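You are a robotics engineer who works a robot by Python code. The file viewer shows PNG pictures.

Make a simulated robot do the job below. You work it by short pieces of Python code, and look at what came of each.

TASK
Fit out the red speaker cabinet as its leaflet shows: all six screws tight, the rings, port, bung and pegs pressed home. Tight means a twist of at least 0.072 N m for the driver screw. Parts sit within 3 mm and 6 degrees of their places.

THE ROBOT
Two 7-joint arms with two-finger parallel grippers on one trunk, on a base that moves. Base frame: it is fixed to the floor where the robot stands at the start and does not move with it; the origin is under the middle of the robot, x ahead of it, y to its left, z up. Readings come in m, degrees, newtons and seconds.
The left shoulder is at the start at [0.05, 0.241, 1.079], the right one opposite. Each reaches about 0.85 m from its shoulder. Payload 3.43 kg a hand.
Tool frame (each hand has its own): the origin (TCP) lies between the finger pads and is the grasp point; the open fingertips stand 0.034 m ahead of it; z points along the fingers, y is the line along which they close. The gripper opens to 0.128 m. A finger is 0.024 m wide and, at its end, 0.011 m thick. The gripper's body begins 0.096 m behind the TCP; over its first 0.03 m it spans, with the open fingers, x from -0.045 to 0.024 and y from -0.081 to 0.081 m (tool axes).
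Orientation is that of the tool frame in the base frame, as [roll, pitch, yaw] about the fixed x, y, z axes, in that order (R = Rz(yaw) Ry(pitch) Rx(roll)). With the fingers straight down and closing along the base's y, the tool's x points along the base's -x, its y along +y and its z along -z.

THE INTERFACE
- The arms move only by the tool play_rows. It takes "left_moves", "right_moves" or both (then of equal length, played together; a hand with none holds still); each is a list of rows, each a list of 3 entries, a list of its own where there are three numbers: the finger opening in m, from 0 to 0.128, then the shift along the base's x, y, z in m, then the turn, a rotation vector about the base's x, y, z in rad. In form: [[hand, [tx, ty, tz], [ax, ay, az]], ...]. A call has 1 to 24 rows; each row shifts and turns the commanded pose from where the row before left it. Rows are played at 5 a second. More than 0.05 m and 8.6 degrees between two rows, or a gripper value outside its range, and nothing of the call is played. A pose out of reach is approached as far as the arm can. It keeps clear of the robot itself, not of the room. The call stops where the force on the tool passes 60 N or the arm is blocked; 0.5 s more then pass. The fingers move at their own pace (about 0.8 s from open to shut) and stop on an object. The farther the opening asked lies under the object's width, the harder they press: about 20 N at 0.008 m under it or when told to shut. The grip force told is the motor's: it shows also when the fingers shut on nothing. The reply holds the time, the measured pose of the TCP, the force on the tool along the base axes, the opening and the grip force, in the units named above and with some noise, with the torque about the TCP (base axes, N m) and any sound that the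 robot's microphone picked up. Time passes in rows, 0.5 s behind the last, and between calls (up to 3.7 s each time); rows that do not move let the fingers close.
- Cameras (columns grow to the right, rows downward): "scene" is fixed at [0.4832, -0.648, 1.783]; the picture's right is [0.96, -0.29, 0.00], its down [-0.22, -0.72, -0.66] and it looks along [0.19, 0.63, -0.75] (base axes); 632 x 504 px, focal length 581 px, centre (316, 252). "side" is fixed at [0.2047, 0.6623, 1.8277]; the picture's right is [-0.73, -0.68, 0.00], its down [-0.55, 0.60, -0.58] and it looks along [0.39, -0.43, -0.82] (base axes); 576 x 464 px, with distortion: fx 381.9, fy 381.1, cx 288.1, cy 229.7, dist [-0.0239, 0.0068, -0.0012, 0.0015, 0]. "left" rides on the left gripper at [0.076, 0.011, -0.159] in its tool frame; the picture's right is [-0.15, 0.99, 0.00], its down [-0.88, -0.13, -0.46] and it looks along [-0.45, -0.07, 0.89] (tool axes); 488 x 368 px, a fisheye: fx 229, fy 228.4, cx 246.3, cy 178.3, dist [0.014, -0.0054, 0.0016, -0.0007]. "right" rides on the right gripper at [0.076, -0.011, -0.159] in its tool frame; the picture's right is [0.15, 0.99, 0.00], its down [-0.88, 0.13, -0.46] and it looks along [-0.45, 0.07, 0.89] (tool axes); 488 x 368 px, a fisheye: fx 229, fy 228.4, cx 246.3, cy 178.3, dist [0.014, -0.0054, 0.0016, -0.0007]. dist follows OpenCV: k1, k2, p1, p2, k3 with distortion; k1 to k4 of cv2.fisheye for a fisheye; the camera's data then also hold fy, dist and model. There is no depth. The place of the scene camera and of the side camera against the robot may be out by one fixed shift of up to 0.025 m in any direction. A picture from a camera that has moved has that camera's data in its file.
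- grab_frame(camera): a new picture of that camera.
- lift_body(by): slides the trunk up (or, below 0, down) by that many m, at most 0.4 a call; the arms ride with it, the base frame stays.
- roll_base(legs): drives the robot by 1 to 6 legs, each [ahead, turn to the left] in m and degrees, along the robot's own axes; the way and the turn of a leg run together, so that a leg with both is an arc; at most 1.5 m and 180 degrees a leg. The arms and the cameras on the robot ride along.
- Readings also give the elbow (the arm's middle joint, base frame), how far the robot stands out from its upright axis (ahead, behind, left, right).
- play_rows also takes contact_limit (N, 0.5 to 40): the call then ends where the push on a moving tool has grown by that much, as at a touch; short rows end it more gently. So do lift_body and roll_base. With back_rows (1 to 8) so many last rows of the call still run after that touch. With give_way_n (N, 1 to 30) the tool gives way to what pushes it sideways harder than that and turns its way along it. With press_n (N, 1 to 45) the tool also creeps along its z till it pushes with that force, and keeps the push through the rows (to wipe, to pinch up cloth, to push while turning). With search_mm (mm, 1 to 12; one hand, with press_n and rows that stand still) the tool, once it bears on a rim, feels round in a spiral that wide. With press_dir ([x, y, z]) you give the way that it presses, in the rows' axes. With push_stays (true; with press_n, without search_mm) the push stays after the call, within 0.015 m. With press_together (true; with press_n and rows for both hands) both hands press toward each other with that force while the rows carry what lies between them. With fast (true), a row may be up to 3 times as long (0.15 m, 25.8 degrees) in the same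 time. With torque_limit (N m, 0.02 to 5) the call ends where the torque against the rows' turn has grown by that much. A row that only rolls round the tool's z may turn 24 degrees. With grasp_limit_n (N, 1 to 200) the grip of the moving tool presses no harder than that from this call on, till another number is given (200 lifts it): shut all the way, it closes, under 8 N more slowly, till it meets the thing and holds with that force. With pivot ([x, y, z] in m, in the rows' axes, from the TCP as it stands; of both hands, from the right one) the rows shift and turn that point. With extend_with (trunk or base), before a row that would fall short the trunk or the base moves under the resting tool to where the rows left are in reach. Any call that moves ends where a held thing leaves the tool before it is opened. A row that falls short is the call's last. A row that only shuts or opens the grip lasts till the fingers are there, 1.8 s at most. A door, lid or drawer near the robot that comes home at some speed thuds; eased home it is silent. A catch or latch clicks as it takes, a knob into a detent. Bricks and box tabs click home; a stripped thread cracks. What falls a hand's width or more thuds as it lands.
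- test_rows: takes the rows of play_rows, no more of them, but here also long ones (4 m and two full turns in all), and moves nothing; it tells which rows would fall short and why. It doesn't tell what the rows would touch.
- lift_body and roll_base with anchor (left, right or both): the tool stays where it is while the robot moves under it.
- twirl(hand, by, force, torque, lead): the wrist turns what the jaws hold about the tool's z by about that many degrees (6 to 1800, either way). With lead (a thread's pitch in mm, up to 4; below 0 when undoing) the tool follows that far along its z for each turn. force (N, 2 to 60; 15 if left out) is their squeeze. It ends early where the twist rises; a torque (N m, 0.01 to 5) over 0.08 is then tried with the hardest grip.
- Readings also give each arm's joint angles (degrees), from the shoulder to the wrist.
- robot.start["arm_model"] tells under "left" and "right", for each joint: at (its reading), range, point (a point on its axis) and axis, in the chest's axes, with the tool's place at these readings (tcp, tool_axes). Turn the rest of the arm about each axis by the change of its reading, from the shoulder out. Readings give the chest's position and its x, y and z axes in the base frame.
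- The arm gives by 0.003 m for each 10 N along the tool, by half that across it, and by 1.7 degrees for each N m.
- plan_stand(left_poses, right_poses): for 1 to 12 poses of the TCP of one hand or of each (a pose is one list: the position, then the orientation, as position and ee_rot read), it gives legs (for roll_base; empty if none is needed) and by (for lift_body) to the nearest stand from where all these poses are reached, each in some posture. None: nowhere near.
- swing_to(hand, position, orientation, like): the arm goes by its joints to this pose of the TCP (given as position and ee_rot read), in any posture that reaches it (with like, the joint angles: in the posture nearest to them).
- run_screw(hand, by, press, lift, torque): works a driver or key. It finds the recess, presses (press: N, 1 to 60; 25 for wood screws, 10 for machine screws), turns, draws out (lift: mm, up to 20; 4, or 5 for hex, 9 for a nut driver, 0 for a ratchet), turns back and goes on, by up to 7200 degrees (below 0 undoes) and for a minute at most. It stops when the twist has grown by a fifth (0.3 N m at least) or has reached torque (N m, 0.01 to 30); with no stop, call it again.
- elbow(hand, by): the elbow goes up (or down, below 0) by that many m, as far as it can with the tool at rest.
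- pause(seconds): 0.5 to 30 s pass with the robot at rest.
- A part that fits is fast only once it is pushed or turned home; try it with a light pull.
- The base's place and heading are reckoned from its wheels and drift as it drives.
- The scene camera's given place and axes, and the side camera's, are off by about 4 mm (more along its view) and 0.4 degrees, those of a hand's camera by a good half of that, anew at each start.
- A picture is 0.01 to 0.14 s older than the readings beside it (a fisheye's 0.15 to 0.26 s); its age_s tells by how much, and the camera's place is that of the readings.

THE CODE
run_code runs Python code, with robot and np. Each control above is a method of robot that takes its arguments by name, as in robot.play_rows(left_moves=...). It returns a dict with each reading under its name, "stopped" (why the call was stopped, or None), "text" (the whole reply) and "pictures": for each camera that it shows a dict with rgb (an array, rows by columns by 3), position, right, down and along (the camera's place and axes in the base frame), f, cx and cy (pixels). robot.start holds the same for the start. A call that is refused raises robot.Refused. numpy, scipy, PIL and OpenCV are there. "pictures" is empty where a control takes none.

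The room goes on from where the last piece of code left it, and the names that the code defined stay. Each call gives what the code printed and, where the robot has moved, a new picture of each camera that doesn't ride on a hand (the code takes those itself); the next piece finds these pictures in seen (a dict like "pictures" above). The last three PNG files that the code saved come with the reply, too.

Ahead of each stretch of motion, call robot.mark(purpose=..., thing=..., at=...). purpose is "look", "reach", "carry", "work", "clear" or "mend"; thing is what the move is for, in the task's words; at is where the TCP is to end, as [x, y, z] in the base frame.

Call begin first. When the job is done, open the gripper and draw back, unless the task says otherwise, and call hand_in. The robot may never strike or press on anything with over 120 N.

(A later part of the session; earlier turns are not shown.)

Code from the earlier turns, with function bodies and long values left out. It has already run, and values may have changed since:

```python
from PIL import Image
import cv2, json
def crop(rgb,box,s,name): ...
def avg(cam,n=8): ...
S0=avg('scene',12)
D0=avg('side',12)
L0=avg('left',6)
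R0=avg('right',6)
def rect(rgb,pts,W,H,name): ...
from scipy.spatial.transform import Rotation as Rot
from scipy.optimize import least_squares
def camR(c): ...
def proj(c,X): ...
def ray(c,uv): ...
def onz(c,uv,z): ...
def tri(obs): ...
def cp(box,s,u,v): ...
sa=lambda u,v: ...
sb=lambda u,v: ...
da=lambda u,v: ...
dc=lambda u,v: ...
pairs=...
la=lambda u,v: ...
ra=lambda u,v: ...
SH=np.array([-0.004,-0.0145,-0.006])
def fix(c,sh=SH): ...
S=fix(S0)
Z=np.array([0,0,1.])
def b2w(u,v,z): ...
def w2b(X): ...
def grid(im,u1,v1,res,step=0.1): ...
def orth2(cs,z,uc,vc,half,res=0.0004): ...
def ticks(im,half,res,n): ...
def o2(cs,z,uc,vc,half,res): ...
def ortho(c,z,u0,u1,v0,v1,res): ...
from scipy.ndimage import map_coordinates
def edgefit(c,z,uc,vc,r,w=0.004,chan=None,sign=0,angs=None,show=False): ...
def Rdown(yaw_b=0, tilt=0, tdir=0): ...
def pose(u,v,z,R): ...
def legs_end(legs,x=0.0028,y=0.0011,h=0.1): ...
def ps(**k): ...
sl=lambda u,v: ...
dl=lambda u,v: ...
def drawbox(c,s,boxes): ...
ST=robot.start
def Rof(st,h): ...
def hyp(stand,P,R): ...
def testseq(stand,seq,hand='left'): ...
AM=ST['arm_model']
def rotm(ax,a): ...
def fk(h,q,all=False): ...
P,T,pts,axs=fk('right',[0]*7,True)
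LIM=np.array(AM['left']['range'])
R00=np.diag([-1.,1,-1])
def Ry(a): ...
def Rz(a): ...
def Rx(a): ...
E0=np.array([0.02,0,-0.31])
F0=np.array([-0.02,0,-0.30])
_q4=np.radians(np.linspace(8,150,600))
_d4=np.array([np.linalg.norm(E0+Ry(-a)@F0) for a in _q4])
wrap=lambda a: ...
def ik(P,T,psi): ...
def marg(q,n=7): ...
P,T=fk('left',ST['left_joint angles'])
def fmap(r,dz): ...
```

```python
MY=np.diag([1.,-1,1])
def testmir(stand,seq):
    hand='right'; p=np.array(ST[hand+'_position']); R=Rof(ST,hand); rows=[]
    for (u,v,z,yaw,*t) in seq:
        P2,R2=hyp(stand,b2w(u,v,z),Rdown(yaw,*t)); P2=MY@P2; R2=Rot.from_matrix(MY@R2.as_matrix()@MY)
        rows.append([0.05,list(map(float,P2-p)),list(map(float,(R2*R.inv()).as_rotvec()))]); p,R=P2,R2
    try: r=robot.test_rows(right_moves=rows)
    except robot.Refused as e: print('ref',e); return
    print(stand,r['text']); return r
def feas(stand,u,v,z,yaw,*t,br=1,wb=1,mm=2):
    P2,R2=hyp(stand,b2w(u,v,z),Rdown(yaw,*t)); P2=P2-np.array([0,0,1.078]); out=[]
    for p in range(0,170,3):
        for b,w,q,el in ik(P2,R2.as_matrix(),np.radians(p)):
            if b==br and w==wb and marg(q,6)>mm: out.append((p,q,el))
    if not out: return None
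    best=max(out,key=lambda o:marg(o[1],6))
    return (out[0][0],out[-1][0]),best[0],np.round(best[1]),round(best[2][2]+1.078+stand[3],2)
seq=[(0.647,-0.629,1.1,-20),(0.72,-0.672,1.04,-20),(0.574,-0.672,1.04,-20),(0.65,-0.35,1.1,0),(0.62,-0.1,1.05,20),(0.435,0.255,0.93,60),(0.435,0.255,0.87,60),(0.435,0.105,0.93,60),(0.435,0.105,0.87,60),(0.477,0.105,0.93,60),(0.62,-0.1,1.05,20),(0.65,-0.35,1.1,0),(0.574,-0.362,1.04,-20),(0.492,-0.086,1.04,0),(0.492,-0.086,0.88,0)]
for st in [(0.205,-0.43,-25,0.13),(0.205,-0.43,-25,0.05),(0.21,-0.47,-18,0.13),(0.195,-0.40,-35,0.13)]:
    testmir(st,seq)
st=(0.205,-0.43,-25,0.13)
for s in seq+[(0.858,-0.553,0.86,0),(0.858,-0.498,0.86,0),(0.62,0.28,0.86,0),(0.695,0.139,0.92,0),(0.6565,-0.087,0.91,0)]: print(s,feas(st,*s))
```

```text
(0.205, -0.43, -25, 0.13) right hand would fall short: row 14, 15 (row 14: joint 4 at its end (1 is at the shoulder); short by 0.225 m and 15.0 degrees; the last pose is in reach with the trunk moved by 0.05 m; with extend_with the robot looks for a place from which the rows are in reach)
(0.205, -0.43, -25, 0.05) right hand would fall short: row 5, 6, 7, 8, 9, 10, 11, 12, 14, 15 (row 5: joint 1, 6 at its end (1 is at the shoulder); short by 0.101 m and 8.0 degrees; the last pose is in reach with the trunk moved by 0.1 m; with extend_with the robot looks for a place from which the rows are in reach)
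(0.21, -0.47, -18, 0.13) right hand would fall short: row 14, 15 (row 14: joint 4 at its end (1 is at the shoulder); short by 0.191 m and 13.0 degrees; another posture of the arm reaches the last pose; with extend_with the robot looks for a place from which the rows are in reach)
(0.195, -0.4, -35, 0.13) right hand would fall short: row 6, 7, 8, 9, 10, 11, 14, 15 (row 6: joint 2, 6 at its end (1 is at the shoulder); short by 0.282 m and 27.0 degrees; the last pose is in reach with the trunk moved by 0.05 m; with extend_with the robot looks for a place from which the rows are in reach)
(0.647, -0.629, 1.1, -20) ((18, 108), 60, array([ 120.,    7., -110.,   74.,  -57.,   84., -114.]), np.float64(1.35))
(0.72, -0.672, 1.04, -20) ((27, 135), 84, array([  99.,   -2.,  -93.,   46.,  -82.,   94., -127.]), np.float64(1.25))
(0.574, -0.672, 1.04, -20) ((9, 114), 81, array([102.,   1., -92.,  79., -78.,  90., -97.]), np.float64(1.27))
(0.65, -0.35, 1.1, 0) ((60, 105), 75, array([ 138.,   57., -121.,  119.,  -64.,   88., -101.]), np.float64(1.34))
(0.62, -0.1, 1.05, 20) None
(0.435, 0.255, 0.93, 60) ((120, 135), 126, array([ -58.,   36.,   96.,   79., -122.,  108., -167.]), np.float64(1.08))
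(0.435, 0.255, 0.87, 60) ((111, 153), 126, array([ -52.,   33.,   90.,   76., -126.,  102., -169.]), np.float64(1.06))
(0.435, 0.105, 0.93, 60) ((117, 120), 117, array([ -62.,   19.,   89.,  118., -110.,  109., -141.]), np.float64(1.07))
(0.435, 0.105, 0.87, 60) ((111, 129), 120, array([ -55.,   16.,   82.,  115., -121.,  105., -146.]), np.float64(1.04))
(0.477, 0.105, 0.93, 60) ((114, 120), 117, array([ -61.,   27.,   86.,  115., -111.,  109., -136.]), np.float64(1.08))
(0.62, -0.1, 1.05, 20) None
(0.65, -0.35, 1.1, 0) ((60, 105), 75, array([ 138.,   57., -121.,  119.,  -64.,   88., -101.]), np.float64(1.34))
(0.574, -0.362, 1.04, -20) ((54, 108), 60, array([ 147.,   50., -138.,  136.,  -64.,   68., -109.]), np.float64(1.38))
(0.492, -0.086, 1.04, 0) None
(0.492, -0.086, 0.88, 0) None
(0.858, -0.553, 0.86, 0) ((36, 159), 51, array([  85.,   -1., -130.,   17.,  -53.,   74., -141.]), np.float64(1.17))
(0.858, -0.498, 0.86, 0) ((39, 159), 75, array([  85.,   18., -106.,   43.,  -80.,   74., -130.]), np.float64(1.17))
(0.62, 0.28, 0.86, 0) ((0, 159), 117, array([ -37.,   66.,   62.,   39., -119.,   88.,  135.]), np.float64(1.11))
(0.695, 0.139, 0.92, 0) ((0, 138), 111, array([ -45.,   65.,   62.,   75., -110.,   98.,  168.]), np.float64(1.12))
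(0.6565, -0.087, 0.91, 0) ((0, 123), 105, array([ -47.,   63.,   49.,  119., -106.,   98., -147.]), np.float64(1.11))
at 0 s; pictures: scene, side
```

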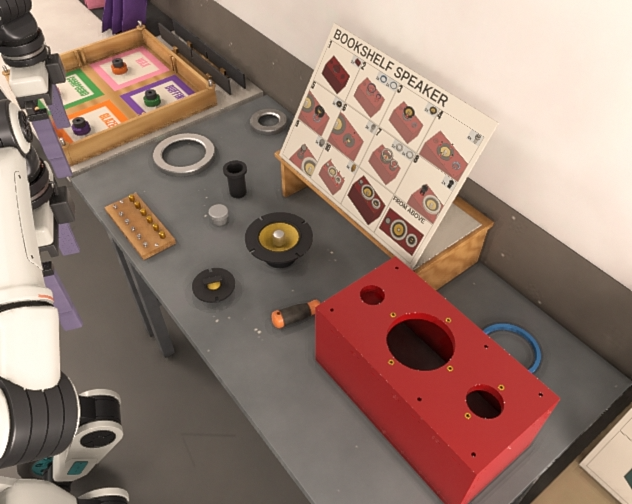

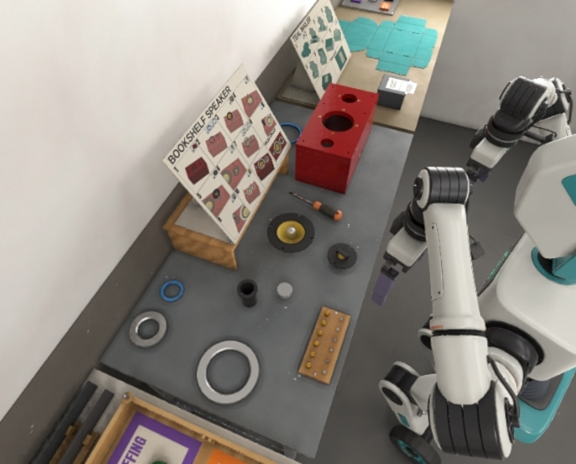

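```python
print('leg foot',w2b(onz(S,[(500/3,250+320/3),(522/3,250+312/3),(452/3,250+262/3)],0.0)))
print('L0 leg',w2b(onz(L0,[(597/2,150/2),(600/2,165/2),(625/2,137/2)],0.0)))
print('R0 leg',w2b(onz(R0,[((1663-976)/2,205/2),((1672-976)/2,222/2),((1698-976)/2,200/2)],0.0)))
print('wheel',w2b(onz(L0,[(465/2,10/2),(468/2,75/2)],0.12)), onz(L0,[(465/2,10/2),(468/2,75/2)],0.12))
def lr(st):
    u,v,h,l=st; c,s=np.cos(np.radians(h)),np.sin(np.radians(h)); f=lambda x,y:np.round([u+x*c-y*s,v+x*s+y*c],3)
    print(st,'Lsh',f(.05,.241),'Rsh',f(.05,-.241),'Rknee',f(.22,-.175),f(.22,-.075),'torso',f(.13,.13))
Y=90
seq=[(0.647,-0.629,1.08,Y),(0.72,-0.672,1.04,Y),(0.574,-0.672,1.04,Y),(0.574,-0.362,1.04,Y),(0.6,-0.34,1.07,Y),(0.66,-0.22,1.0,Y),(0.66,-0.03,0.96,Y),(0.55,0.12,0.94,Y),(0.435,0.255,0.92,Y),(0.435,0.255,0.87,Y),(0.435,0.105,0.92,Y),(0.435,0.105,0.87,Y),(0.477,0.105,0.92,Y),(0.66,-0.03,0.96,Y),(0.66,-0.22,1.0,Y),(0.65,-0.33,1.07,Y),(0.647,-0.432,1.05,Y),(0.66,-0.22,1.0,Y),(0.492,-0.086,0.93,Y),(0.492,-0.086,0.88,Y),(0.66,-0.22,1.0,Y),(0.65,-0.33,1.09,Y),(0.858,-0.553,1.05,0),(0.858,-0.553,0.86,0)]
for st in [(0.209,-0.489,-22,0.145),(0.209,-0.489,-22,0.11),(0.215,-0.5,-12,0.145),(0.21,-0.49,-17,0.145),(0.2,-0.47,-28,0.145)]:
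    lr(st); testmir(st,seq[:12]); testmir(st,seq[3:8]+seq[12:22]); testmir(st,seq[:1]+seq[22:])
```

```text
leg foot [[ 0.4539  0.3782  0.    ]
 [ 0.4795  0.3719 -0.    ]
 [ 0.4471  0.4853  0.    ]]
L0 leg [[0.4537 0.3955 0.    ]
 [0.4969 0.3832 0.    ]
 [0.4552 0.4882 0.    ]]
R0 leg [[0.4602 0.3757 0.    ]
 [0.5176 0.4005 0.    ]
 [0.4601 0.4979 0.    ]]
wheel [[-0.0494  0.2616  0.12  ]
 [ 0.1093  0.1792  0.12  ]] [[-0.1411  0.2258  0.12  ]
 [ 0.0367  0.2067  0.12  ]]
(0.209, -0.489, -22, 0.145) Lsh [ 0.346 -0.284] Rsh [ 0.165 -0.731] Rknee [ 0.347 -0.734] [ 0.385 -0.641] torso [ 0.378 -0.417]
(0.209, -0.489, -22, 0.145) every row is in reach
(0.209, -0.489, -22, 0.145) every row is in reach
(0.209, -0.489, -22, 0.145) every row is in reach
(0.209, -0.489, -22, 0.11) Lsh [ 0.346 -0.284] Rsh [ 0.165 -0.731] Rknee [ 0.347 -0.734] [ 0.385 -0.641] torso [ 0.378 -0.417]
(0.209, -0.489, -22, 0.11) every row is in reach
(0.209, -0.489, -22, 0.11) every row is in reach
(0.209, -0.489, -22, 0.11) every row is in reach
(0.215, -0.5, -12, 0.145) Lsh [ 0.314 -0.275] Rsh [ 0.214 -0.746] Rknee [ 0.394 -0.717] [ 0.415 -0.619] torso [ 0.369 -0.4  ]
(0.215, -0.5, -12, 0.145) every row is in reach
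(0.215, -0.5, -12, 0.145) every row is in reach
(0.215, -0.5, -12, 0.145) right hand would fall short: row 2, 3 (row 2: joint 4 at its end (1 is at the shoulder); short by 0.004 m and 1.0 degrees; the last pose is in reach with the trunk moved by -0.1 m; with extend_with the robot looks for a place from which the rows are in reach)
(0.21, -0.49, -17, 0.145) Lsh [ 0.328 -0.274] Rsh [ 0.187 -0.735] Rknee [ 0.369 -0.722] [ 0.398 -0.626] torso [ 0.372 -0.404]
(0.21, -0.49, -17, 0.145) every row is in reach
(0.21, -0.49, -17, 0.145) every row is in reach
(0.21, -0.49, -17, 0.145) every row is in reach
(0.2, -0.47, -28, 0.145) Lsh [ 0.357 -0.281] Rsh [ 0.131 -0.706] Rknee [ 0.312 -0.728] [ 0.359 -0.64 ] torso [ 0.376 -0.416]
(0.2, -0.47, -28, 0.145) every row is in reach
(0.2, -0.47, -28, 0.145) every row is in reach
(0.2, -0.47, -28, 0.145) every row is in reach
at 0 s; pictures: scene, side
```

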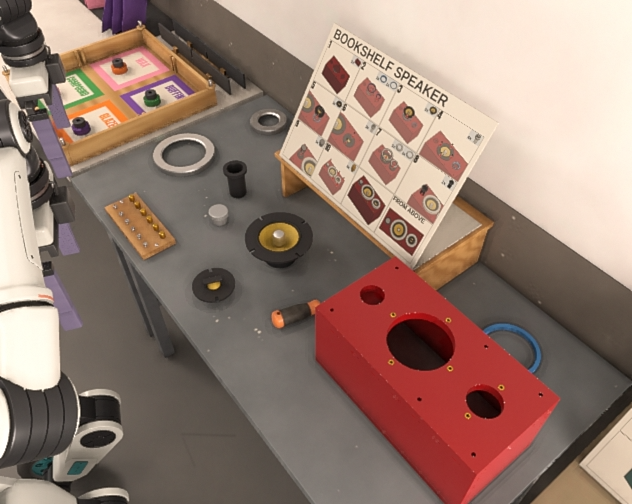

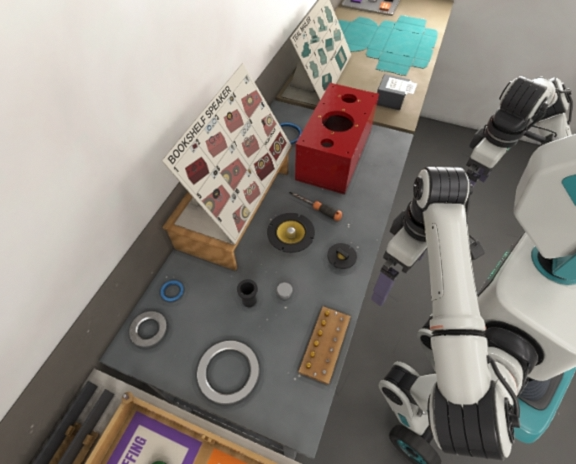

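```python
G=(0.195,-0.104,-35,0.145); lr(G)
for s in [(0.915,0.195,0.858,0),(0.915,0.195,0.95,0),(0.85,0.2,1.0,0),(0.75,0.18,1.05,0),(0.7,0.05,1.1,0),(0.66,-0.1,1.12,0),(0.912,0.32,0.86,0)]: print(s,hyp(G,b2w(*s[:3]),Rdown(0))[0],feas(G,*s))
testmir(G,[(0.66,-0.1,1.12,0),(0.75,0.18,1.05,0),(0.915,0.195,0.93,0),(0.915,0.195,0.858,0),(0.915,0.195,0.93,0),(0.75,0.18,1.05,0),(0.66,-0.1,1.12,0)])
q0=np.array(ST['left_joint angles'])
for tgt in [(0.38,0.30,1.12),(0.40,0.36,1.12),(0.45,0.3,1.15)]:
  for psi in (70,90,105):
    for b,w,q,el in ik(np.array(tgt)-[0,0,1.223],Rot.from_euler('z',35,degrees=True).as_matrix()@R00,np.radians(psi)):
        if b==1 and w==1:
            path=np.array([fk('left',q0+(q-q0)*t)[0]+[0,0,1.223] for t in np.linspace(0,1,7)])
            print(tgt,psi,np.round(q),round(marg(q))); print(path.T)
```

```text
(0.195, -0.104, -35, 0.145) Lsh [0.374 0.065] Rsh [ 0.098 -0.33 ] Rknee [ 0.275 -0.374] [ 0.332 -0.292] torso [ 0.376 -0.072]
(0.915, 0.195, 0.858, 0) [0.4183 0.6579 0.713 ] ((48, 159), 72, array([  75.,   71.,  -98.,   49.,  -79.,   71., -168.]), np.float64(1.19))
(0.915, 0.195, 0.95, 0) [0.4183 0.6579 0.805 ] ((63, 159), 78, array([  98.,   75., -111.,   56.,  -81.,   81., -165.]), np.float64(1.23))
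(0.85, 0.2, 1.0, 0) [0.3622 0.6247 0.855 ] ((0, 123), 93, array([  16.,   89.,  -13.,   79.,  -91.,   93., -155.]), np.float64(1.22))
(0.75, 0.18, 1.05, 0) [0.2917 0.551  0.905 ] ((0, 111), 0, array([161.,  22., 132., 106.,  -0.,  45., 163.]), np.float64(1.48))
(0.7, 0.05, 1.1, 0) [0.3253 0.4158 0.955 ] ((102, 105), 102, array([ 104.,   88.,  -82.,  119.,  -78.,  109., -113.]), np.float64(1.23))
(0.66, -0.1, 1.12, 0) [0.3786 0.27   0.975 ] ((60, 102), 75, array([ 139.,   57., -122.,  116.,  -64.,   89.,  -94.]), np.float64(1.35))
(0.912, 0.32, 0.86, 0) [0.3441 0.7586 0.715 ] ((30, 159), 42, array([  77.,   66., -127.,   18.,  -44.,   71.,  161.]), np.float64(1.18))
(0.195, -0.104, -35, 0.145) every row is in reach
(0.38, 0.3, 1.12) 70 [ 150.   57. -137.  115.  -61.   85. -101.] 10
[[0.2914 0.29   0.2956 0.3268 0.3567 0.3707 0.3801]
 [0.2324 0.3417 0.3895 0.3619 0.2967 0.2596 0.3   ]
 [1.3167 1.3059 1.2495 1.1897 1.1518 1.1264 1.1199]]
(0.38, 0.3, 1.12) 90 [119.  65. -99. 115. -71. 101. -94.] 14
[[0.2914 0.2894 0.286  0.3036 0.3344 0.361  0.38  ]
 [0.2324 0.3363 0.3973 0.4015 0.3633 0.3171 0.3   ]
 [1.3167 1.308  1.2605 1.1995 1.153  1.1277 1.1199]]
(0.38, 0.3, 1.12) 105 [ 91.  64. -64. 115. -78. 113. -91.] 2
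[[0.2914 0.2903 0.2853 0.2957 0.3218 0.3528 0.38  ]
 [0.2324 0.3303 0.3936 0.4111 0.3885 0.344  0.3   ]
 [1.3167 1.3069 1.2642 1.2065 1.157  1.1279 1.12  ]]
(0.4, 0.36, 1.12) 70 [ 155.   59. -147.  108.  -62.   86. -113.] 0
[[0.2914 0.2921 0.298  0.333  0.3701 0.3913 0.4001]
 [0.2324 0.3493 0.4065 0.3861 0.3277 0.3021 0.36  ]
 [1.3167 1.3088 1.2497 1.1833 1.1403 1.1158 1.1199]]
(0.4, 0.36, 1.12) 90 [ 126.   69. -108.  108.  -74.  101. -107.] 14
[[0.2914 0.2918 0.2875 0.3059 0.3415 0.3754 0.4   ]
 [0.2324 0.3435 0.4152 0.4298 0.4008 0.3644 0.36  ]
 [1.3167 1.313  1.2663 1.2012 1.1496 1.1225 1.1199]]
(0.4, 0.36, 1.12) 105 [  92.   69.  -67.  108.  -81.  113. -104.] 2
[[0.2914 0.2944 0.29   0.2997 0.3275 0.3641 0.4   ]
 [0.2324 0.3344 0.4075 0.438  0.4285 0.3952 0.36  ]
 [1.3167 1.3125 1.2742 1.2164 1.1627 1.129  1.12  ]]
(0.45, 0.3, 1.15) 70 [ 139.   50. -127.   97.  -61.   90. -108.] 20
[[0.2914 0.2976 0.3104 0.3517 0.3962 0.4254 0.45  ]
 [0.2324 0.3456 0.403  0.3831 0.3169 0.2699 0.3   ]
 [1.3167 1.3139 1.2604 1.1983 1.1594 1.1399 1.1499]]
(0.45, 0.3, 1.15) 90 [ 116.   55.  -95.   97.  -73.  104. -102.] 11
[[0.2914 0.2971 0.3022 0.3324 0.378  0.4184 0.45  ]
 [0.2324 0.3436 0.4128 0.4195 0.3765 0.3224 0.3   ]
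 [1.3167 1.3168 1.2703 1.2071 1.1612 1.1423 1.1499]]
(0.45, 0.3, 1.15) 105 [ 97.  54. -70.  97. -82. 115. -99.] 0
[[0.2914 0.2972 0.2996 0.3233 0.3664 0.4121 0.45  ]
 [0.2324 0.3421 0.4157 0.4347 0.4046 0.3497 0.3   ]
 [1.3167 1.3173 1.2744 1.2122 1.1626 1.1416 1.15  ]]
at 0 s; pictures: scene, side
```

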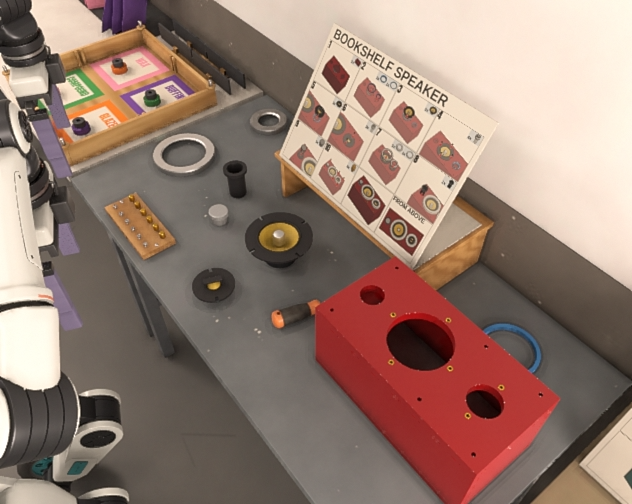

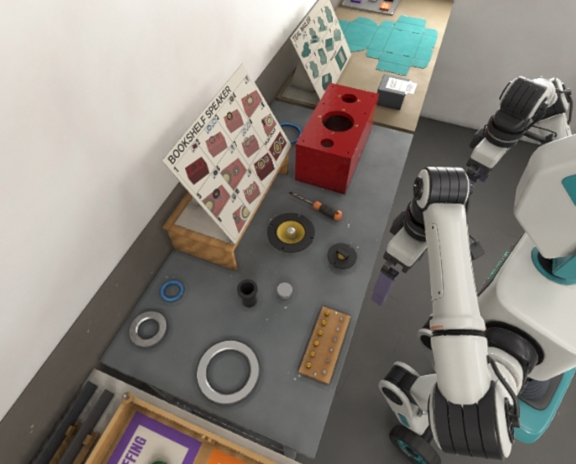

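```python
from scipy.spatial.transform import Slerp
from scipy.interpolate import CubicSpline
# bench frame in odometry coordinates: origin offset and angle
FR={'o':np.zeros(3),'th':21.3}
def FQ(): return Rot.from_euler('z',FR['th'],degrees=True)
def o2b(P): return FQ().inv().apply(np.array(P,float)-FR['o'])
def b2o(P): return FQ().apply(np.array(P,float))+FR['o']
def camb(c):   # hand camera -> bench frame
    d=dict(c); d['position']=o2b(c['position'])
    for k in('right','down','along'): d[k]=FQ().inv().apply(np.array(c[k]))
    return d
Q0=Rot.from_euler('z',21.3,degrees=True)
def fixb(c):   # fixed camera -> bench frame
    d=dict(c); d['position']=Q0.inv().apply(np.array(c['position'])+SH)
    for k in('right','down','along'): d[k]=Q0.inv().apply(np.array(c[k]))
    return d
def RB(yaw=0,tilt=0,tdir=0):
    R=Rot.from_euler('z',yaw,degrees=True)*Rot.from_matrix(R00)
    if tilt:
        d=np.array([np.cos(np.radians(tdir)),np.sin(np.radians(tdir)),0]); R=Rot.from_rotvec(np.cross(d,Z)*np.radians(tilt))*R
    return R
CUR=dict(ST); OPEN={'left':0.128,'right':0.128}; LOG=[]
def upd(r,show=True,h='left'):
    global CUR
    for k,v in r.items():
        if k!='pictures': CUR[k]=v
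    LOG.append({k:v for k,v in r.items() if k!='pictures'})
    if show: rep(r,h)
    return r
def pos(h='left'): return o2b(CUR[h+'_position'])
def rot(h='left'): return FQ().inv()*Rot.from_euler('xyz',CUR[h+'_ee_rot'],degrees=True)
def yawof(R): return (R*Rot.from_matrix(R00).inv()).as_euler('xyz',degrees=True)
KNOWN=('stopped','text','time','pictures','trunk travel left (down, up)','robot x, y, heading','stands out','chest position','chest axes')
def rep(r,h='left'):
    print('t',r.get('time'),'stop:',r.get('stopped'),'| p',pos(h),'rpy',np.round(yawof(rot(h)),1),'open',CUR[h+'_opening'],'grip',CUR[h+'_grip_force'],'F',np.round(FQ().inv().apply(CUR[h+'_ft_force']),1),'M',np.round(FQ().inv().apply(CUR[h+'_moment']),3),'\n   q',CUR[h+'_joint angles'],'elb',np.round(o2b(CUR[h+'_elbow']),2),'chest',np.round(o2b(CUR['chest position']),4))
    for k,v in r.items():
        if k not in KNOWN and not any(k==a+b for a in('left_','right_') for b in('position','ee_rot','ft_force','moment','opening','grip_force','joint angles','elbow')): print('   *',k,':',v)
def mark(p,t,at,): robot.mark(purpose=p,thing=t,at=[float(x) for x in b2o(at)])
def mkrows(wps,h='left',op=None,vmax=0.045,wmax=8.0,blend=0.05,ease=True,opat=0.0,p0=None,R0=None):
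    # wps: list of (pos, Rot or None) in bench frame; corners rounded
    P=[pos(h) if p0 is None else np.array(p0,float)]; Rs=[rot(h) if R0 is None else R0]
    for p,R in wps: P.append(np.array(p,float)); Rs.append(Rs[-1] if R is None else R)
    P=np.array(P); n=len(P)-1; L=np.linalg.norm(np.diff(P,axis=0),axis=1)
    ts=np.linspace(0,n,n*200+1); X=np.stack([np.interp(ts,np.arange(n+1),P[:,k]) for k in range(3)],1)
    for i in range(1,n):
        b=min(blend,L[i-1]*.5,L[i]*.5)
        if b<1e-5: continue
        t0=i-b/L[i-1]; t1=i+b/L[i]; m=(ts>t0)&(ts<t1); tt=ts[m]
        s=np.where(tt<i,(tt-t0)/(i-t0)*.5,.5+(tt-i)/(t1-i)*.5)[:,None]
        A=P[i]+(P[i-1]-P[i])*b/L[i-1]; B=P[i]+(P[i+1]-P[i])*b/L[i]
        X[m]=(1-s)**2*A+2*s*(1-s)*P[i]+s*s*B
    Rr=Slerp(np.arange(n+1),Rot.concatenate(Rs))(ts)
    c=np.r_[0,np.cumsum(np.maximum(np.linalg.norm(np.diff(X,axis=0),axis=1)/vmax,np.degrees((Rr[1:]*Rr[:-1].inv()).magnitude())/wmax)+1e-9)]
    tot=c[-1]
    if ease:
        N=max(2,int(np.ceil(tot+1.5))); w=np.ones(N); w[0]=.55; w[-1]=.3
        if N>3: w[-2]=.65
        while tot/w.sum()>1.0: w=np.insert(w,1,1)
    else: w=np.ones(max(1,int(np.ceil(tot))))
    tk=np.interp(np.r_[0,np.cumsum(w)]/w.sum()*tot,c,ts); tk[-1]=n
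    Xk=np.stack([np.interp(tk,ts,X[:,k]) for k in range(3)],1); Rk=Slerp(np.arange(n+1),Rot.concatenate(Rs))(np.clip(tk,0,n))
    rows=[]
    for i in range(len(w)):
        o=OPEN[h] if (op is None or tk[i+1]<opat) else op
        rows.append([float(o),[float(x) for x in FQ().apply(Xk[i+1]-Xk[i])],[float(x) for x in FQ().apply((Rk[i+1]*Rk[i].inv()).as_rotvec())]])
    return rows
def play(rows,h='left',show=True,**k):
    r=robot.play_rows(**{h+'_moves':rows},**k); OPEN[h]=rows[-1][0]; return upd(r,show,h)
def go(wps,h='left',op=None,test=True,show=True,kw={},**k):
    rows=mkrows(wps,h,op,**k)
    if test:
        t=robot.test_rows(**{h+'_moves':rows[:24]})['text']
        if 'every row' not in t: print('NOT PLAYED',t); return None
    while rows:
        n=len(rows) if len(rows)<=24 else (len(rows)+1)//2 if len(rows)<=48 else 24
        r=play(rows[:n],h,show and n==len(rows),**kw); rows=rows[n:]
        if r['stopped']:
            if rows or not show: rep(r,h)
            break
    return r
def still(n,op=None,h='left'): return [[float(OPEN[h] if op is None else op),[0,0,0],[0,0,0]] for i in range(n)]
def hcam(h='left',n=4): return camb(avg(h,n))
def orthob(c,z,uc,vc,half,res,halfv=None):
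    hv=half if halfv is None else halfv
    us=uc+half-res*np.arange(int(round(2*half/res))); vs=vc+hv-res*np.arange(int(round(2*hv/res)))
    uu,vv=np.meshgrid(us,vs,indexing='ij'); X=np.c_[uu.ravel(),vv.ravel(),np.full(uu.size,z)]
    p=proj(c,X).reshape(len(us),len(vs),2).astype(np.float32)
    return cv2.remap(c['rgb'],p[...,0],p[...,1],cv2.INTER_CUBIC)
def save(im,n,s=1): 
    if s!=1: im=cv2.resize(im,None,fx=s,fy=s,interpolation=cv2.INTER_CUBIC)
    Image.fromarray(im).save(n)
Sb=fixb(S0); Db=fixb(D0)
Pg,Rg=hyp(G,b2w(0.86,0.22,1.0),Rdown(10))
for psi in (70,80,90):
  for b,w,q,el in ik(Pg-[0,0,1.078],Rg.as_matrix(),np.radians(psi)):
    if b==1 and w==1:
        Q=Rot.from_euler('z',G[2],degrees=True)
        path=np.array([Q.apply(fk('left',q0+(q-q0)*t)[0])+[G[0],G[1],1.223] for t in np.linspace(0,1,9)]); print(psi,np.round(q),marg(q)); print(path.T)
Pg,Rg=hyp(G,b2w(0.89,0.21,0.97),Rdown(10))
for psi in (70,80,90):
  for b,w,q,el in ik(Pg-[0,0,1.078],Rg.as_matrix(),np.radians(psi)):
    if b==1 and w==1:
        path=np.array([Q.apply(fk('left',q0+(q-q0)*t)[0])+[G[0],G[1],1.223] for t in np.linspace(0,1,9)]); print(psi,np.round(q),marg(q)); print(path.T)
```

```text
70 [ 170.   77.  175.   74.  -73.   79. -152.] -27.551833793354803
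[[ 0.567   0.4958  0.3531  0.1924  0.0993  0.1458  0.3426  0.6213  0.86  ]
 [-0.0808 -0.0511  0.056   0.2106  0.353   0.4243  0.4009  0.3108  0.22  ]
 [ 1.3167  1.4684  1.5583  1.5164  1.3323  1.0759  0.8716  0.8336  0.9999]]
80 [ 171.   83. -179.   74.  -81.   85. -150.] -31.56987977873962
[[ 0.567   0.6452  0.6987  0.7361  0.7658  0.7899  0.8116  0.8366  0.86  ]
 [-0.0808  0.0065  0.1038  0.1667  0.1771  0.1531  0.1328  0.1497  0.22  ]
 [ 1.3167  1.3327  1.3061  1.2348  1.146   1.0687  1.0165  0.9931  0.9999]]
90 [ 148.   89. -147.   74.  -89.   91. -150.] 0.3583776249522259
[[ 0.567   0.6431  0.6974  0.7348  0.7637  0.7885  0.8111  0.8346  0.86  ]
 [-0.0808 -0.0021  0.0927  0.1694  0.207   0.2078  0.1935  0.1908  0.22  ]
 [ 1.3167  1.3347  1.3196  1.2647  1.1852  1.1051  1.0426  1.0062  0.9999]]
70 [ 135.   77. -152.   65.  -74.   78. -154.] -4.966322028512792
[[ 0.567   0.6482  0.7119  0.7586  0.792   0.8153  0.8341  0.8577  0.89  ]
 [-0.0808 -0.0106  0.0735  0.1374  0.1618  0.154   0.1413  0.1536  0.21  ]
 [ 1.3167  1.3287  1.3044  1.2397  1.1518  1.0653  0.9986  0.9631  0.9699]]
80 [ 116.   81. -125.   65.  -83.   83. -153.] 19.066058612629945
[[ 0.567   0.6467  0.7112  0.7595  0.7948  0.8205  0.8408  0.8619  0.89  ]
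 [-0.0808 -0.0172  0.0637  0.135   0.1773  0.1887  0.1839  0.1848  0.2101]
 [ 1.3167  1.3304  1.3145  1.2626  1.185   1.101   1.0291  0.982   0.97  ]]
90 [  78.   82.  -79.   65.  -91.   88. -153.] 19.372302840575117
[[ 0.567   0.6437  0.7102  0.7634  0.8035  0.8323  0.8531  0.8704  0.8899]
 [-0.0808 -0.0313  0.0359  0.1045  0.1597  0.1936  0.2074  0.2092  0.2101]
 [ 1.3167  1.329   1.32    1.2838  1.2237  1.1496  1.0749  1.0117  0.97  ]]
at 0 s; pictures: none, as the robot has not moved
```

```python
mark('reach','small gasket',(0.567,-0.081,1.317))
r=upd(robot.lift_body(by=0.145))
r=upd(robot.roll_base(legs=[[0.219,-13.8]]))
print(r['text'])
L1=hcam('left'); R1=hcam('right')
save(np.hstack([L1['rgb'],R1['rgb']]),'a.png',2)
```

```text
t 2.4 stop: None | p [0.3563 0.1116 1.3169] rpy [ -0.   -0.1 -21.2] open 0.128 grip 0.2 F [ 0.2  0.2 -0.6] M [ 0.002  0.032 -0.02 ] 
   q [-8.3, 137.1, 52.8, 103.5, -32.8, 105.5, -131.0] elb [0.25 0.37 1.46] chest [0.0016 0.0011 1.2231]
t 4.4 stop: None | p [ 0.564  -0.0856  1.3174] rpy [  0.    0.1 -35.8] open 0.128 grip 0.0 F [-0.   0.5  0.4] M [0.004 0.009 0.02 ] 
   q [-8.4, 137.3, 52.9, 103.4, -32.7, 105.5, -131.0] elb [0.53 0.2  1.46] chest [ 0.192  -0.1022  1.2223]
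time: 4.4
left_position: [0.5566, 0.1251, 1.3174]
left_ee_rot: [180.0, -0.1, 165.5]
left_ft_force: [-0.2, 0.5, 0.4]
left_moment: [0.0, 0.01, 0.02]
left_opening: 0.128
left_grip_force: 0.0
left_joint angles: [-8.4, 137.3, 52.9, 103.4, -32.7, 105.5, -131.0]
left_elbow: [0.421, 0.379, 1.4583]
right_position: [0.4815, -0.1745, 1.3059]
right_ee_rot: [180.0, 0.0, 165.3]
right_ft_force: [-0.4, 0.2, -0.1]
right_moment: [0.0, 0.0, 0.01]
right_opening: 0.1278
right_grip_force: 0.1
right_joint angles: [126.5, 22.4, -69.6, 96.5, -48.2, 115.3, -89.6]
right_elbow: [0.4031, -0.4249, 1.4035]
trunk travel left (down, up): [-0.394, 0.007]
robot x, y, heading: [0.2143, -0.0252, -14.3]
stands out: [0.354, 0.28, 0.513, 0.407]
chest position: [0.216, -0.0255, 1.2223]
chest axes: [[0.9679, -0.2515, -0.0004], [0.2515, 0.9679, -0.0001], [0.0004, 0.0, 1.0]]
at 4 s; pictures: scene, side, a.png
```

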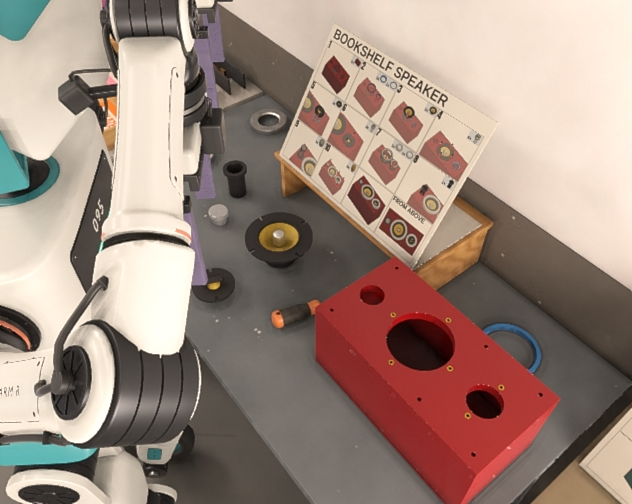

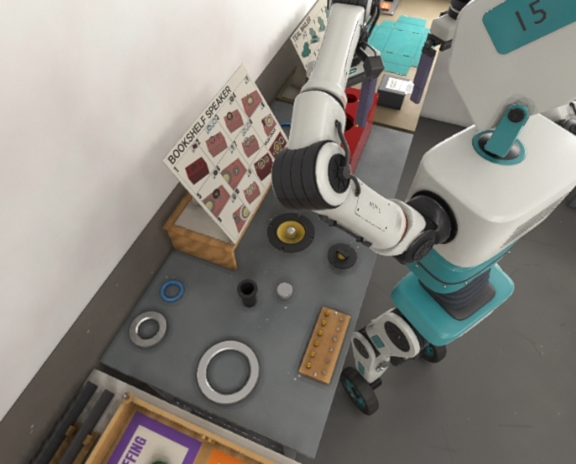

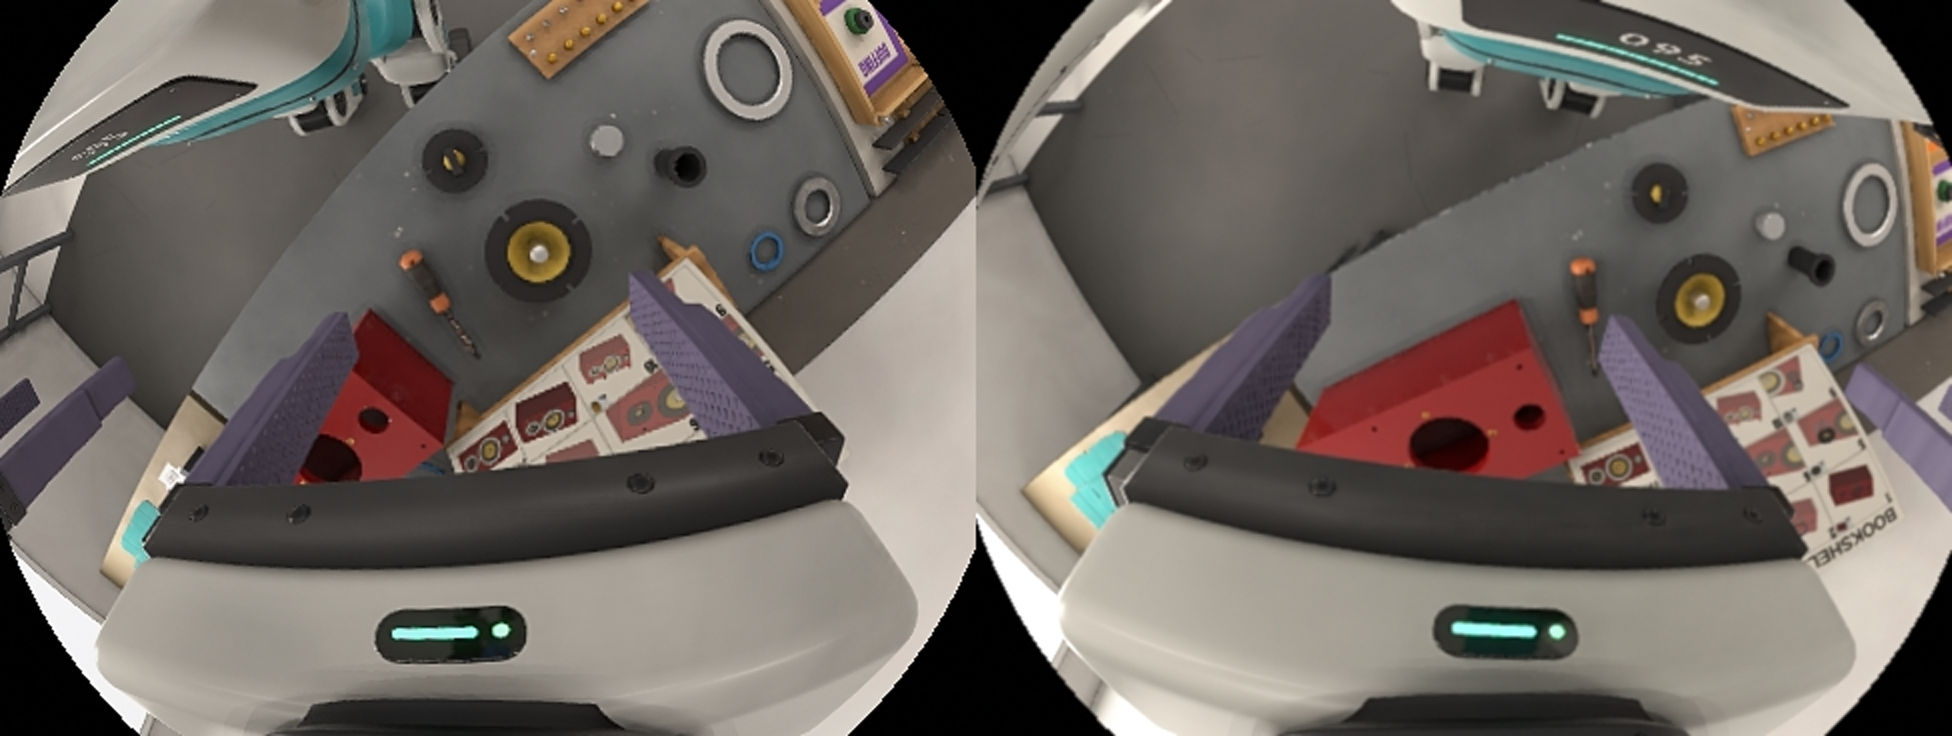

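```python
LM={}
for k,(a,b) in pairs.items(): LM[k]=tri([(Sb,a),(Db,b)])[0]
def ob(c,z,uc,vc,half,res,g=0.7):
    im=orthob(c,z,uc,vc,half,res); im=cv2.convertScaleAbs((im/255.)**g*255); return ticks(im,half,res,1)
tg=[(0.83,0.915,0.195),(0.832,0.9117,0.3204),(0.853,0.609,0.085),(0.846,0.492,-0.086),(0.9925,0.647,-0.3805)]
save(np.vstack([np.hstack([ob(c,*t,0.06,0.0004) for t in tg]) for c in (L1,R1,Db)]),'a.png')
```

```text
at 4 s; pictures: a.png
```

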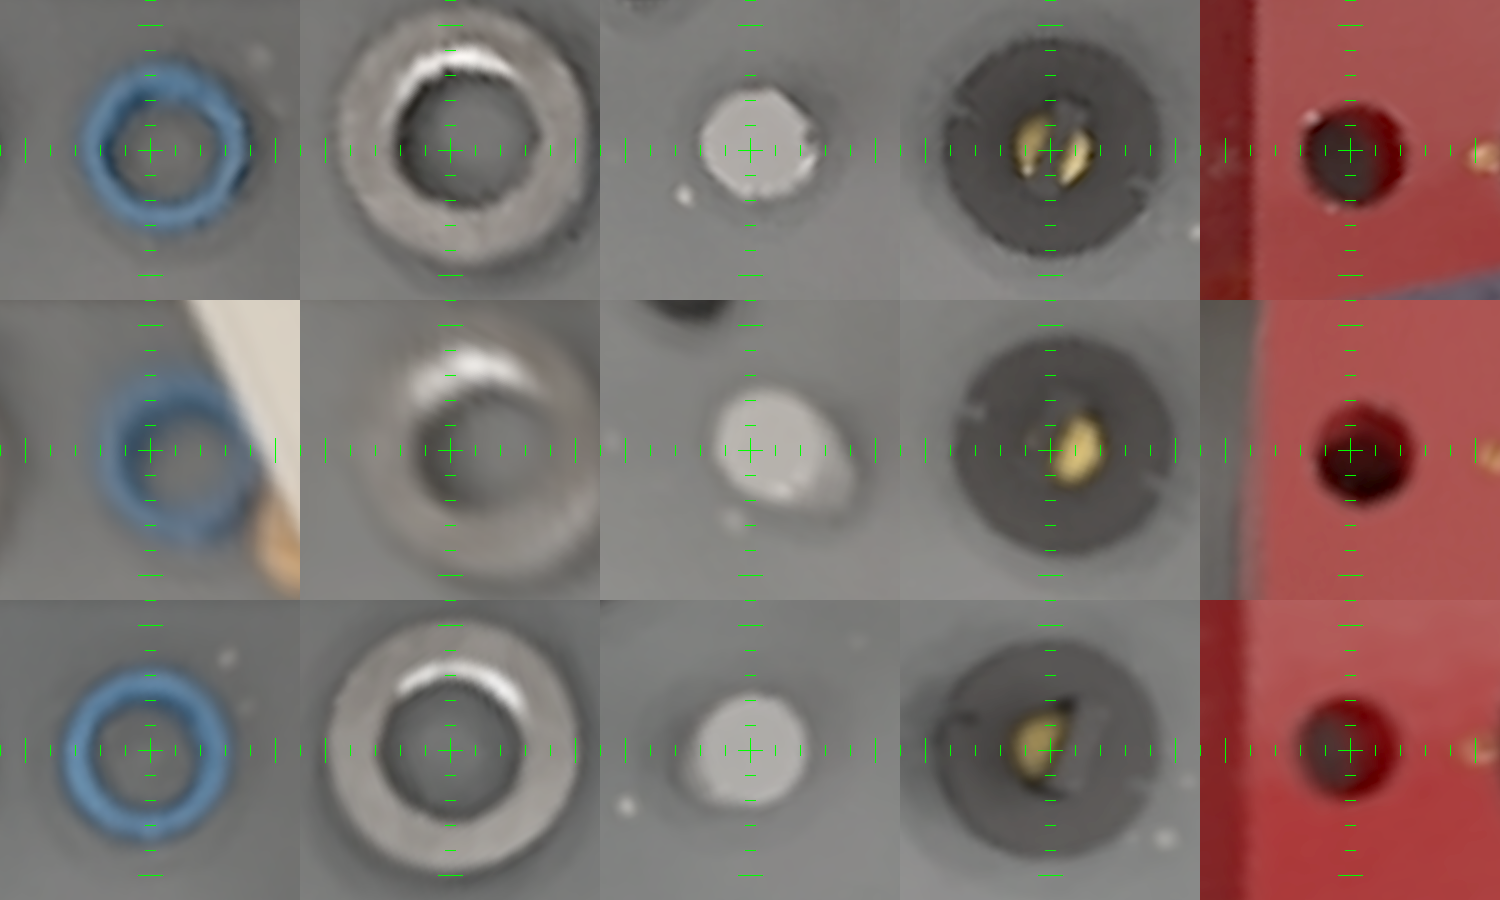

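```python
def chestT():
    A=np.array(CUR['chest axes']); 
    hd=CUR['robot x, y, heading'][2]
    if abs(np.degrees(np.arctan2(A[1,0],A[0,0]))-hd)>abs(np.degrees(np.arctan2(A[0,1],A[0,0]))-hd): A=A.T
    return np.array(CUR['chest position']),A
def iks(p,R,psi,br=1,wb=1):
    c,A=chestT()
    for b,w,q,el in ik(A.T@(b2o(p)-c),A.T@(FQ()*R).as_matrix(),np.radians(psi)):
        if b==br and w==wb: return q
def swing(p,R,like,h='left'):
    return upd(robot.swing_to(hand=h,position=[float(x) for x in b2o(p)],orientation=[float(x) for x in (FQ()*R).as_euler('xyz',degrees=True)],like=[float(x) for x in like]),True,h)
p=(0.895,0.20,0.965); q=iks(p,RB(8),82); print(q)
mark('reach','small gasket',p)
r=swing(p,RB(8),q)
L2=hcam(); save(L2['rgb'],'a.png',3)
save(np.hstack([ob(L2,*t,0.06,0.0002) for t in tg[:2]]),'b.png')
```

```text
[ 104.7694   81.2235 -112.6072   63.7757  -84.4356   83.7985 -154.3244]
t 9.5 stop: None | p [0.8954 0.1994 0.9653] rpy [-0.3  0.   8. ] open 0.128 grip 0.1 F [ 1.7  0.2 -0.3] M [-0.019  0.007  0.   ] 
   q [97.6, 81.5, -103.9, 63.2, -85.8, 84.7, -154.8] elb [0.6  0.27 1.23] chest [ 0.1919 -0.1023  1.2224]
at 9 s; pictures: scene, side, a.png, b.png
```

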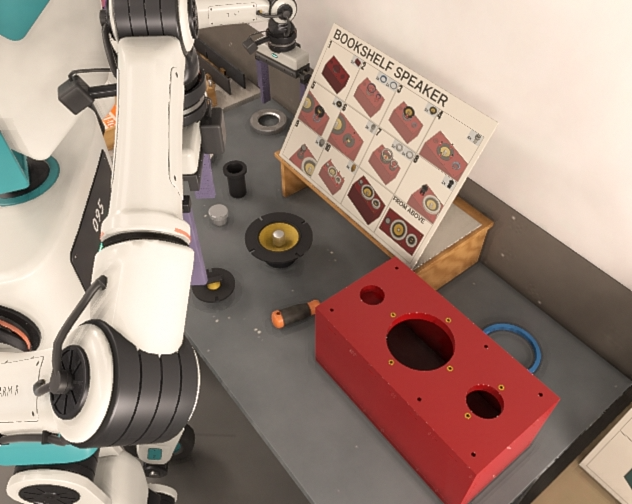

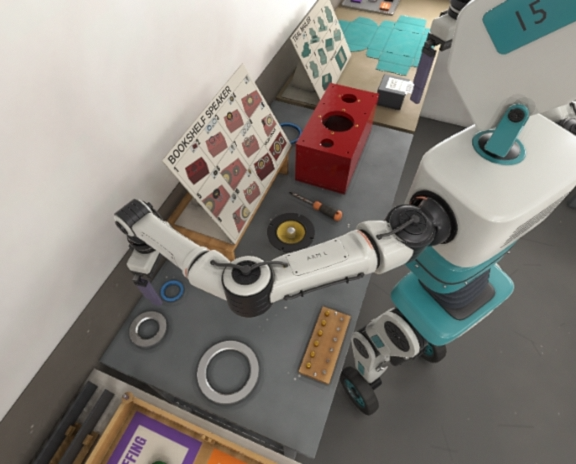

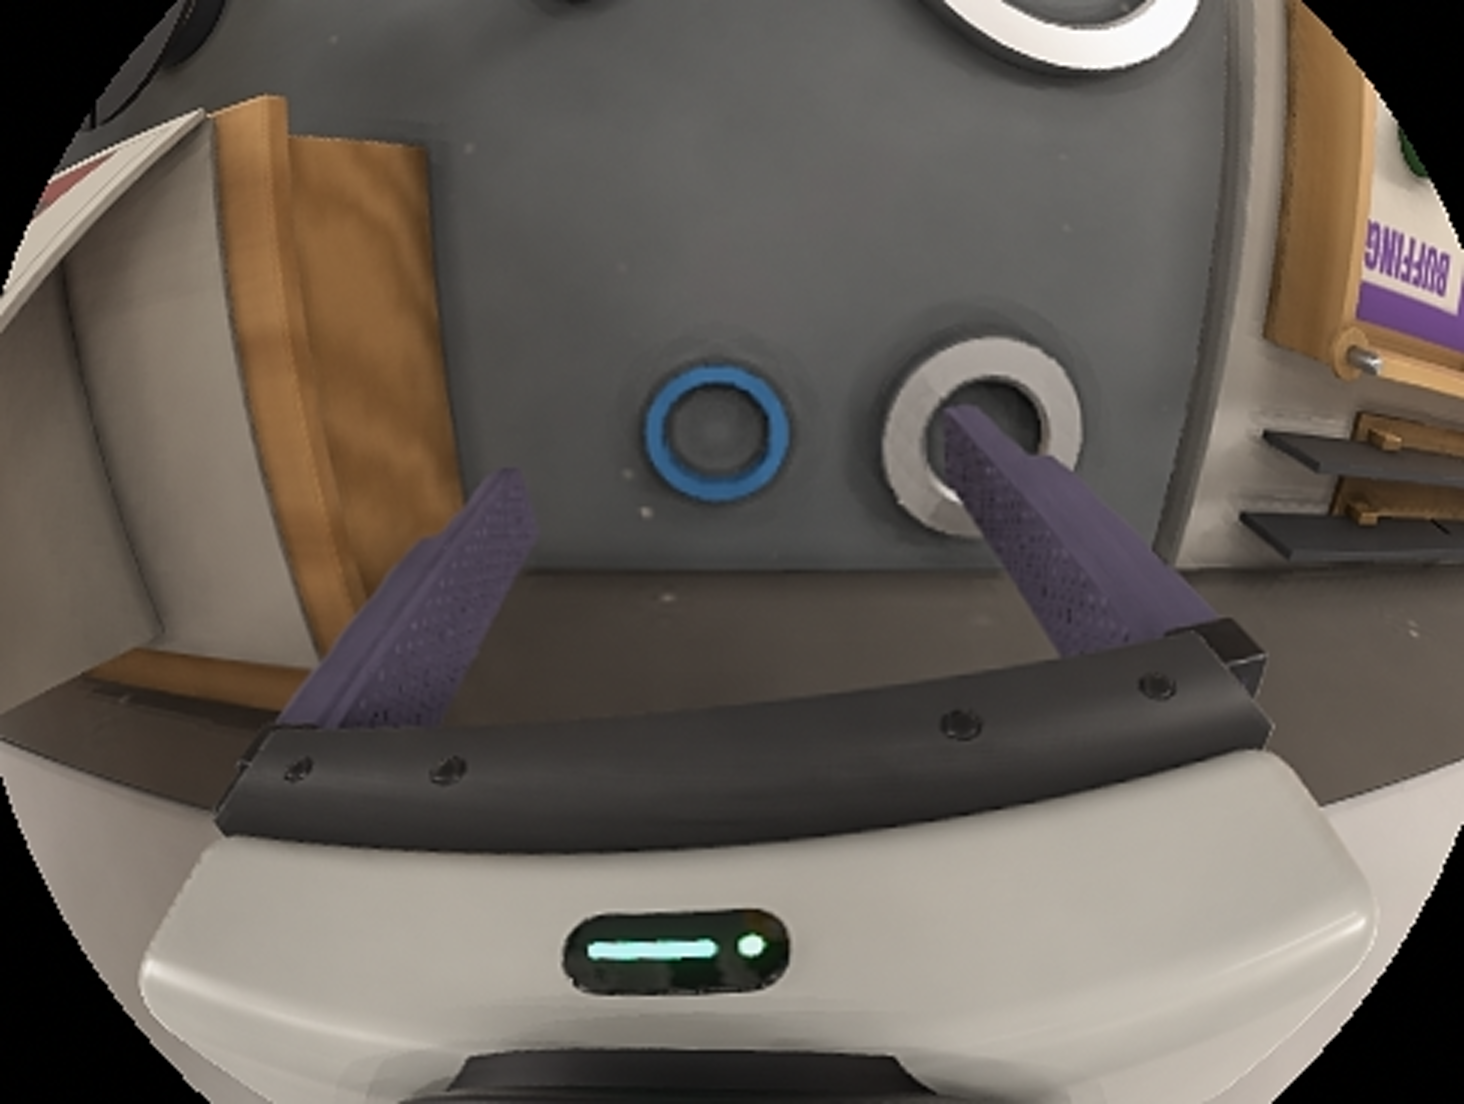

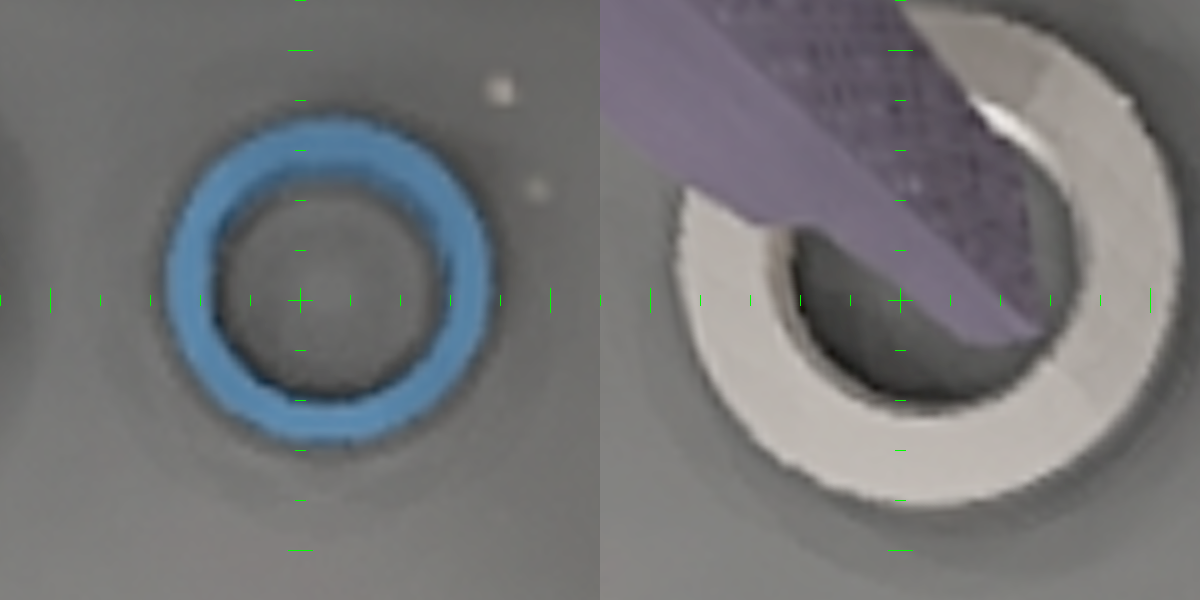

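```python
def efit(c,z,uc,vc,r,w=0.003,chan=(1/3,1/3,1/3),sign=0,angs=None,fixr=False,ret=False):
    g=c['rgb'].astype(float)@np.array(chan,float)
    angs=np.radians(np.arange(0,360,4) if angs is None else angs)
    for it in range(3):
        pts=[]; rs=np.arange(r-w,r+w,0.00005)
        for a in angs:
            X=np.c_[uc+rs*np.cos(a),vc+rs*np.sin(a),np.full(len(rs),z)]
            p=proj(c,X); val=map_coordinates(g,[p[:,1],p[:,0]],order=3,mode='nearest',prefilter=False)
            dv=np.gradient(val); dv=np.abs(dv) if sign==0 else dv*sign
            i=np.argmax(dv)
            if 0<i<len(rs)-1: pts.append((uc+rs[i]*np.cos(a),vc+rs[i]*np.sin(a)))
        pts=np.array(pts)
        f=least_squares(lambda q:np.hypot(pts[:,0]-q[0],pts[:,1]-q[1])-(r if fixr else q[2]),[uc,vc,r],loss='cauchy',f_scale=0.0002)
        uc,vc=f.x[:2]; r=r if fixr else f.x[2]
    out=np.array([uc,vc,r,np.median(np.abs(f.fun))*1000,len(pts)])
    if ret: return out,proj(c,np.c_[pts,np.full(len(pts),z)])
    return out
BL=(-1,0,1)
for z in (0.824,0.828,0.832):
    print(z,efit(L2,z,0.919,0.189,0.0324,chan=BL,sign=-1),efit(L1,z,0.917,0.189,0.0324,chan=BL,sign=-1,w=0.004))
print('inner near',efit(L2,0.83,0.919,0.189,0.024,chan=(0,0,1),sign=1,angs=np.arange(100,260,4)))
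print('inner far bottom',efit(L2,0.83,0.915,0.189,0.024,chan=BL,sign=1,angs=np.arange(-60,60,4),fixr=True))
def toolpts(h,P): return pos(h)+rot(h).apply(np.array(P,float))
def drawpts(c,X,box,s):
    im=np.array(Image.fromarray(c['rgb']).crop(box).resize((int((box[2]-box[0])*s),int((box[3]-box[1])*s)),Image.BICUBIC))
    im=cv2.convertScaleAbs((im/255.)**.7*255)
    for p in proj(c,X):
        x,y=int(round((p[0]-box[0]+.5)*s)),int(round((p[1]-box[1]+.5)*s)); cv2.drawMarker(im,(x,y),(0,255,0),cv2.MARKER_CROSS,10,1)
    return im
fp=lambda o:[(x,y*o/2,z) for x in(-.012,.012) for y in(-1,1) for z in(0.034,0,-0.03)]
save(drawpts(L2,toolpts('left',fp(0.128)),(130,110,370,230),6),'a.png')
save(drawpts(L2,toolpts('left',fp(0.128)),(200,110,280,180),14),'b.png')
```

```text
0.824 [ 0.9209  0.1891  0.0328  0.0916 90.    ] [ 0.9197  0.192   0.0334  0.2236 90.    ]
0.828 [ 0.9196  0.1892  0.0323  0.0955 90.    ] [ 0.9172  0.1906  0.0332  0.2061 90.    ]
0.832 [ 0.9182  0.1894  0.0319  0.0749 90.    ] [ 0.9147  0.1892  0.033   0.2038 90.    ]
inner near [ 0.9186  0.1892  0.0246  0.1483 40.    ]
inner far bottom [ 0.9158  0.1895  0.024   0.1986 30.    ]
at 9 s; pictures: a.png, b.png
```

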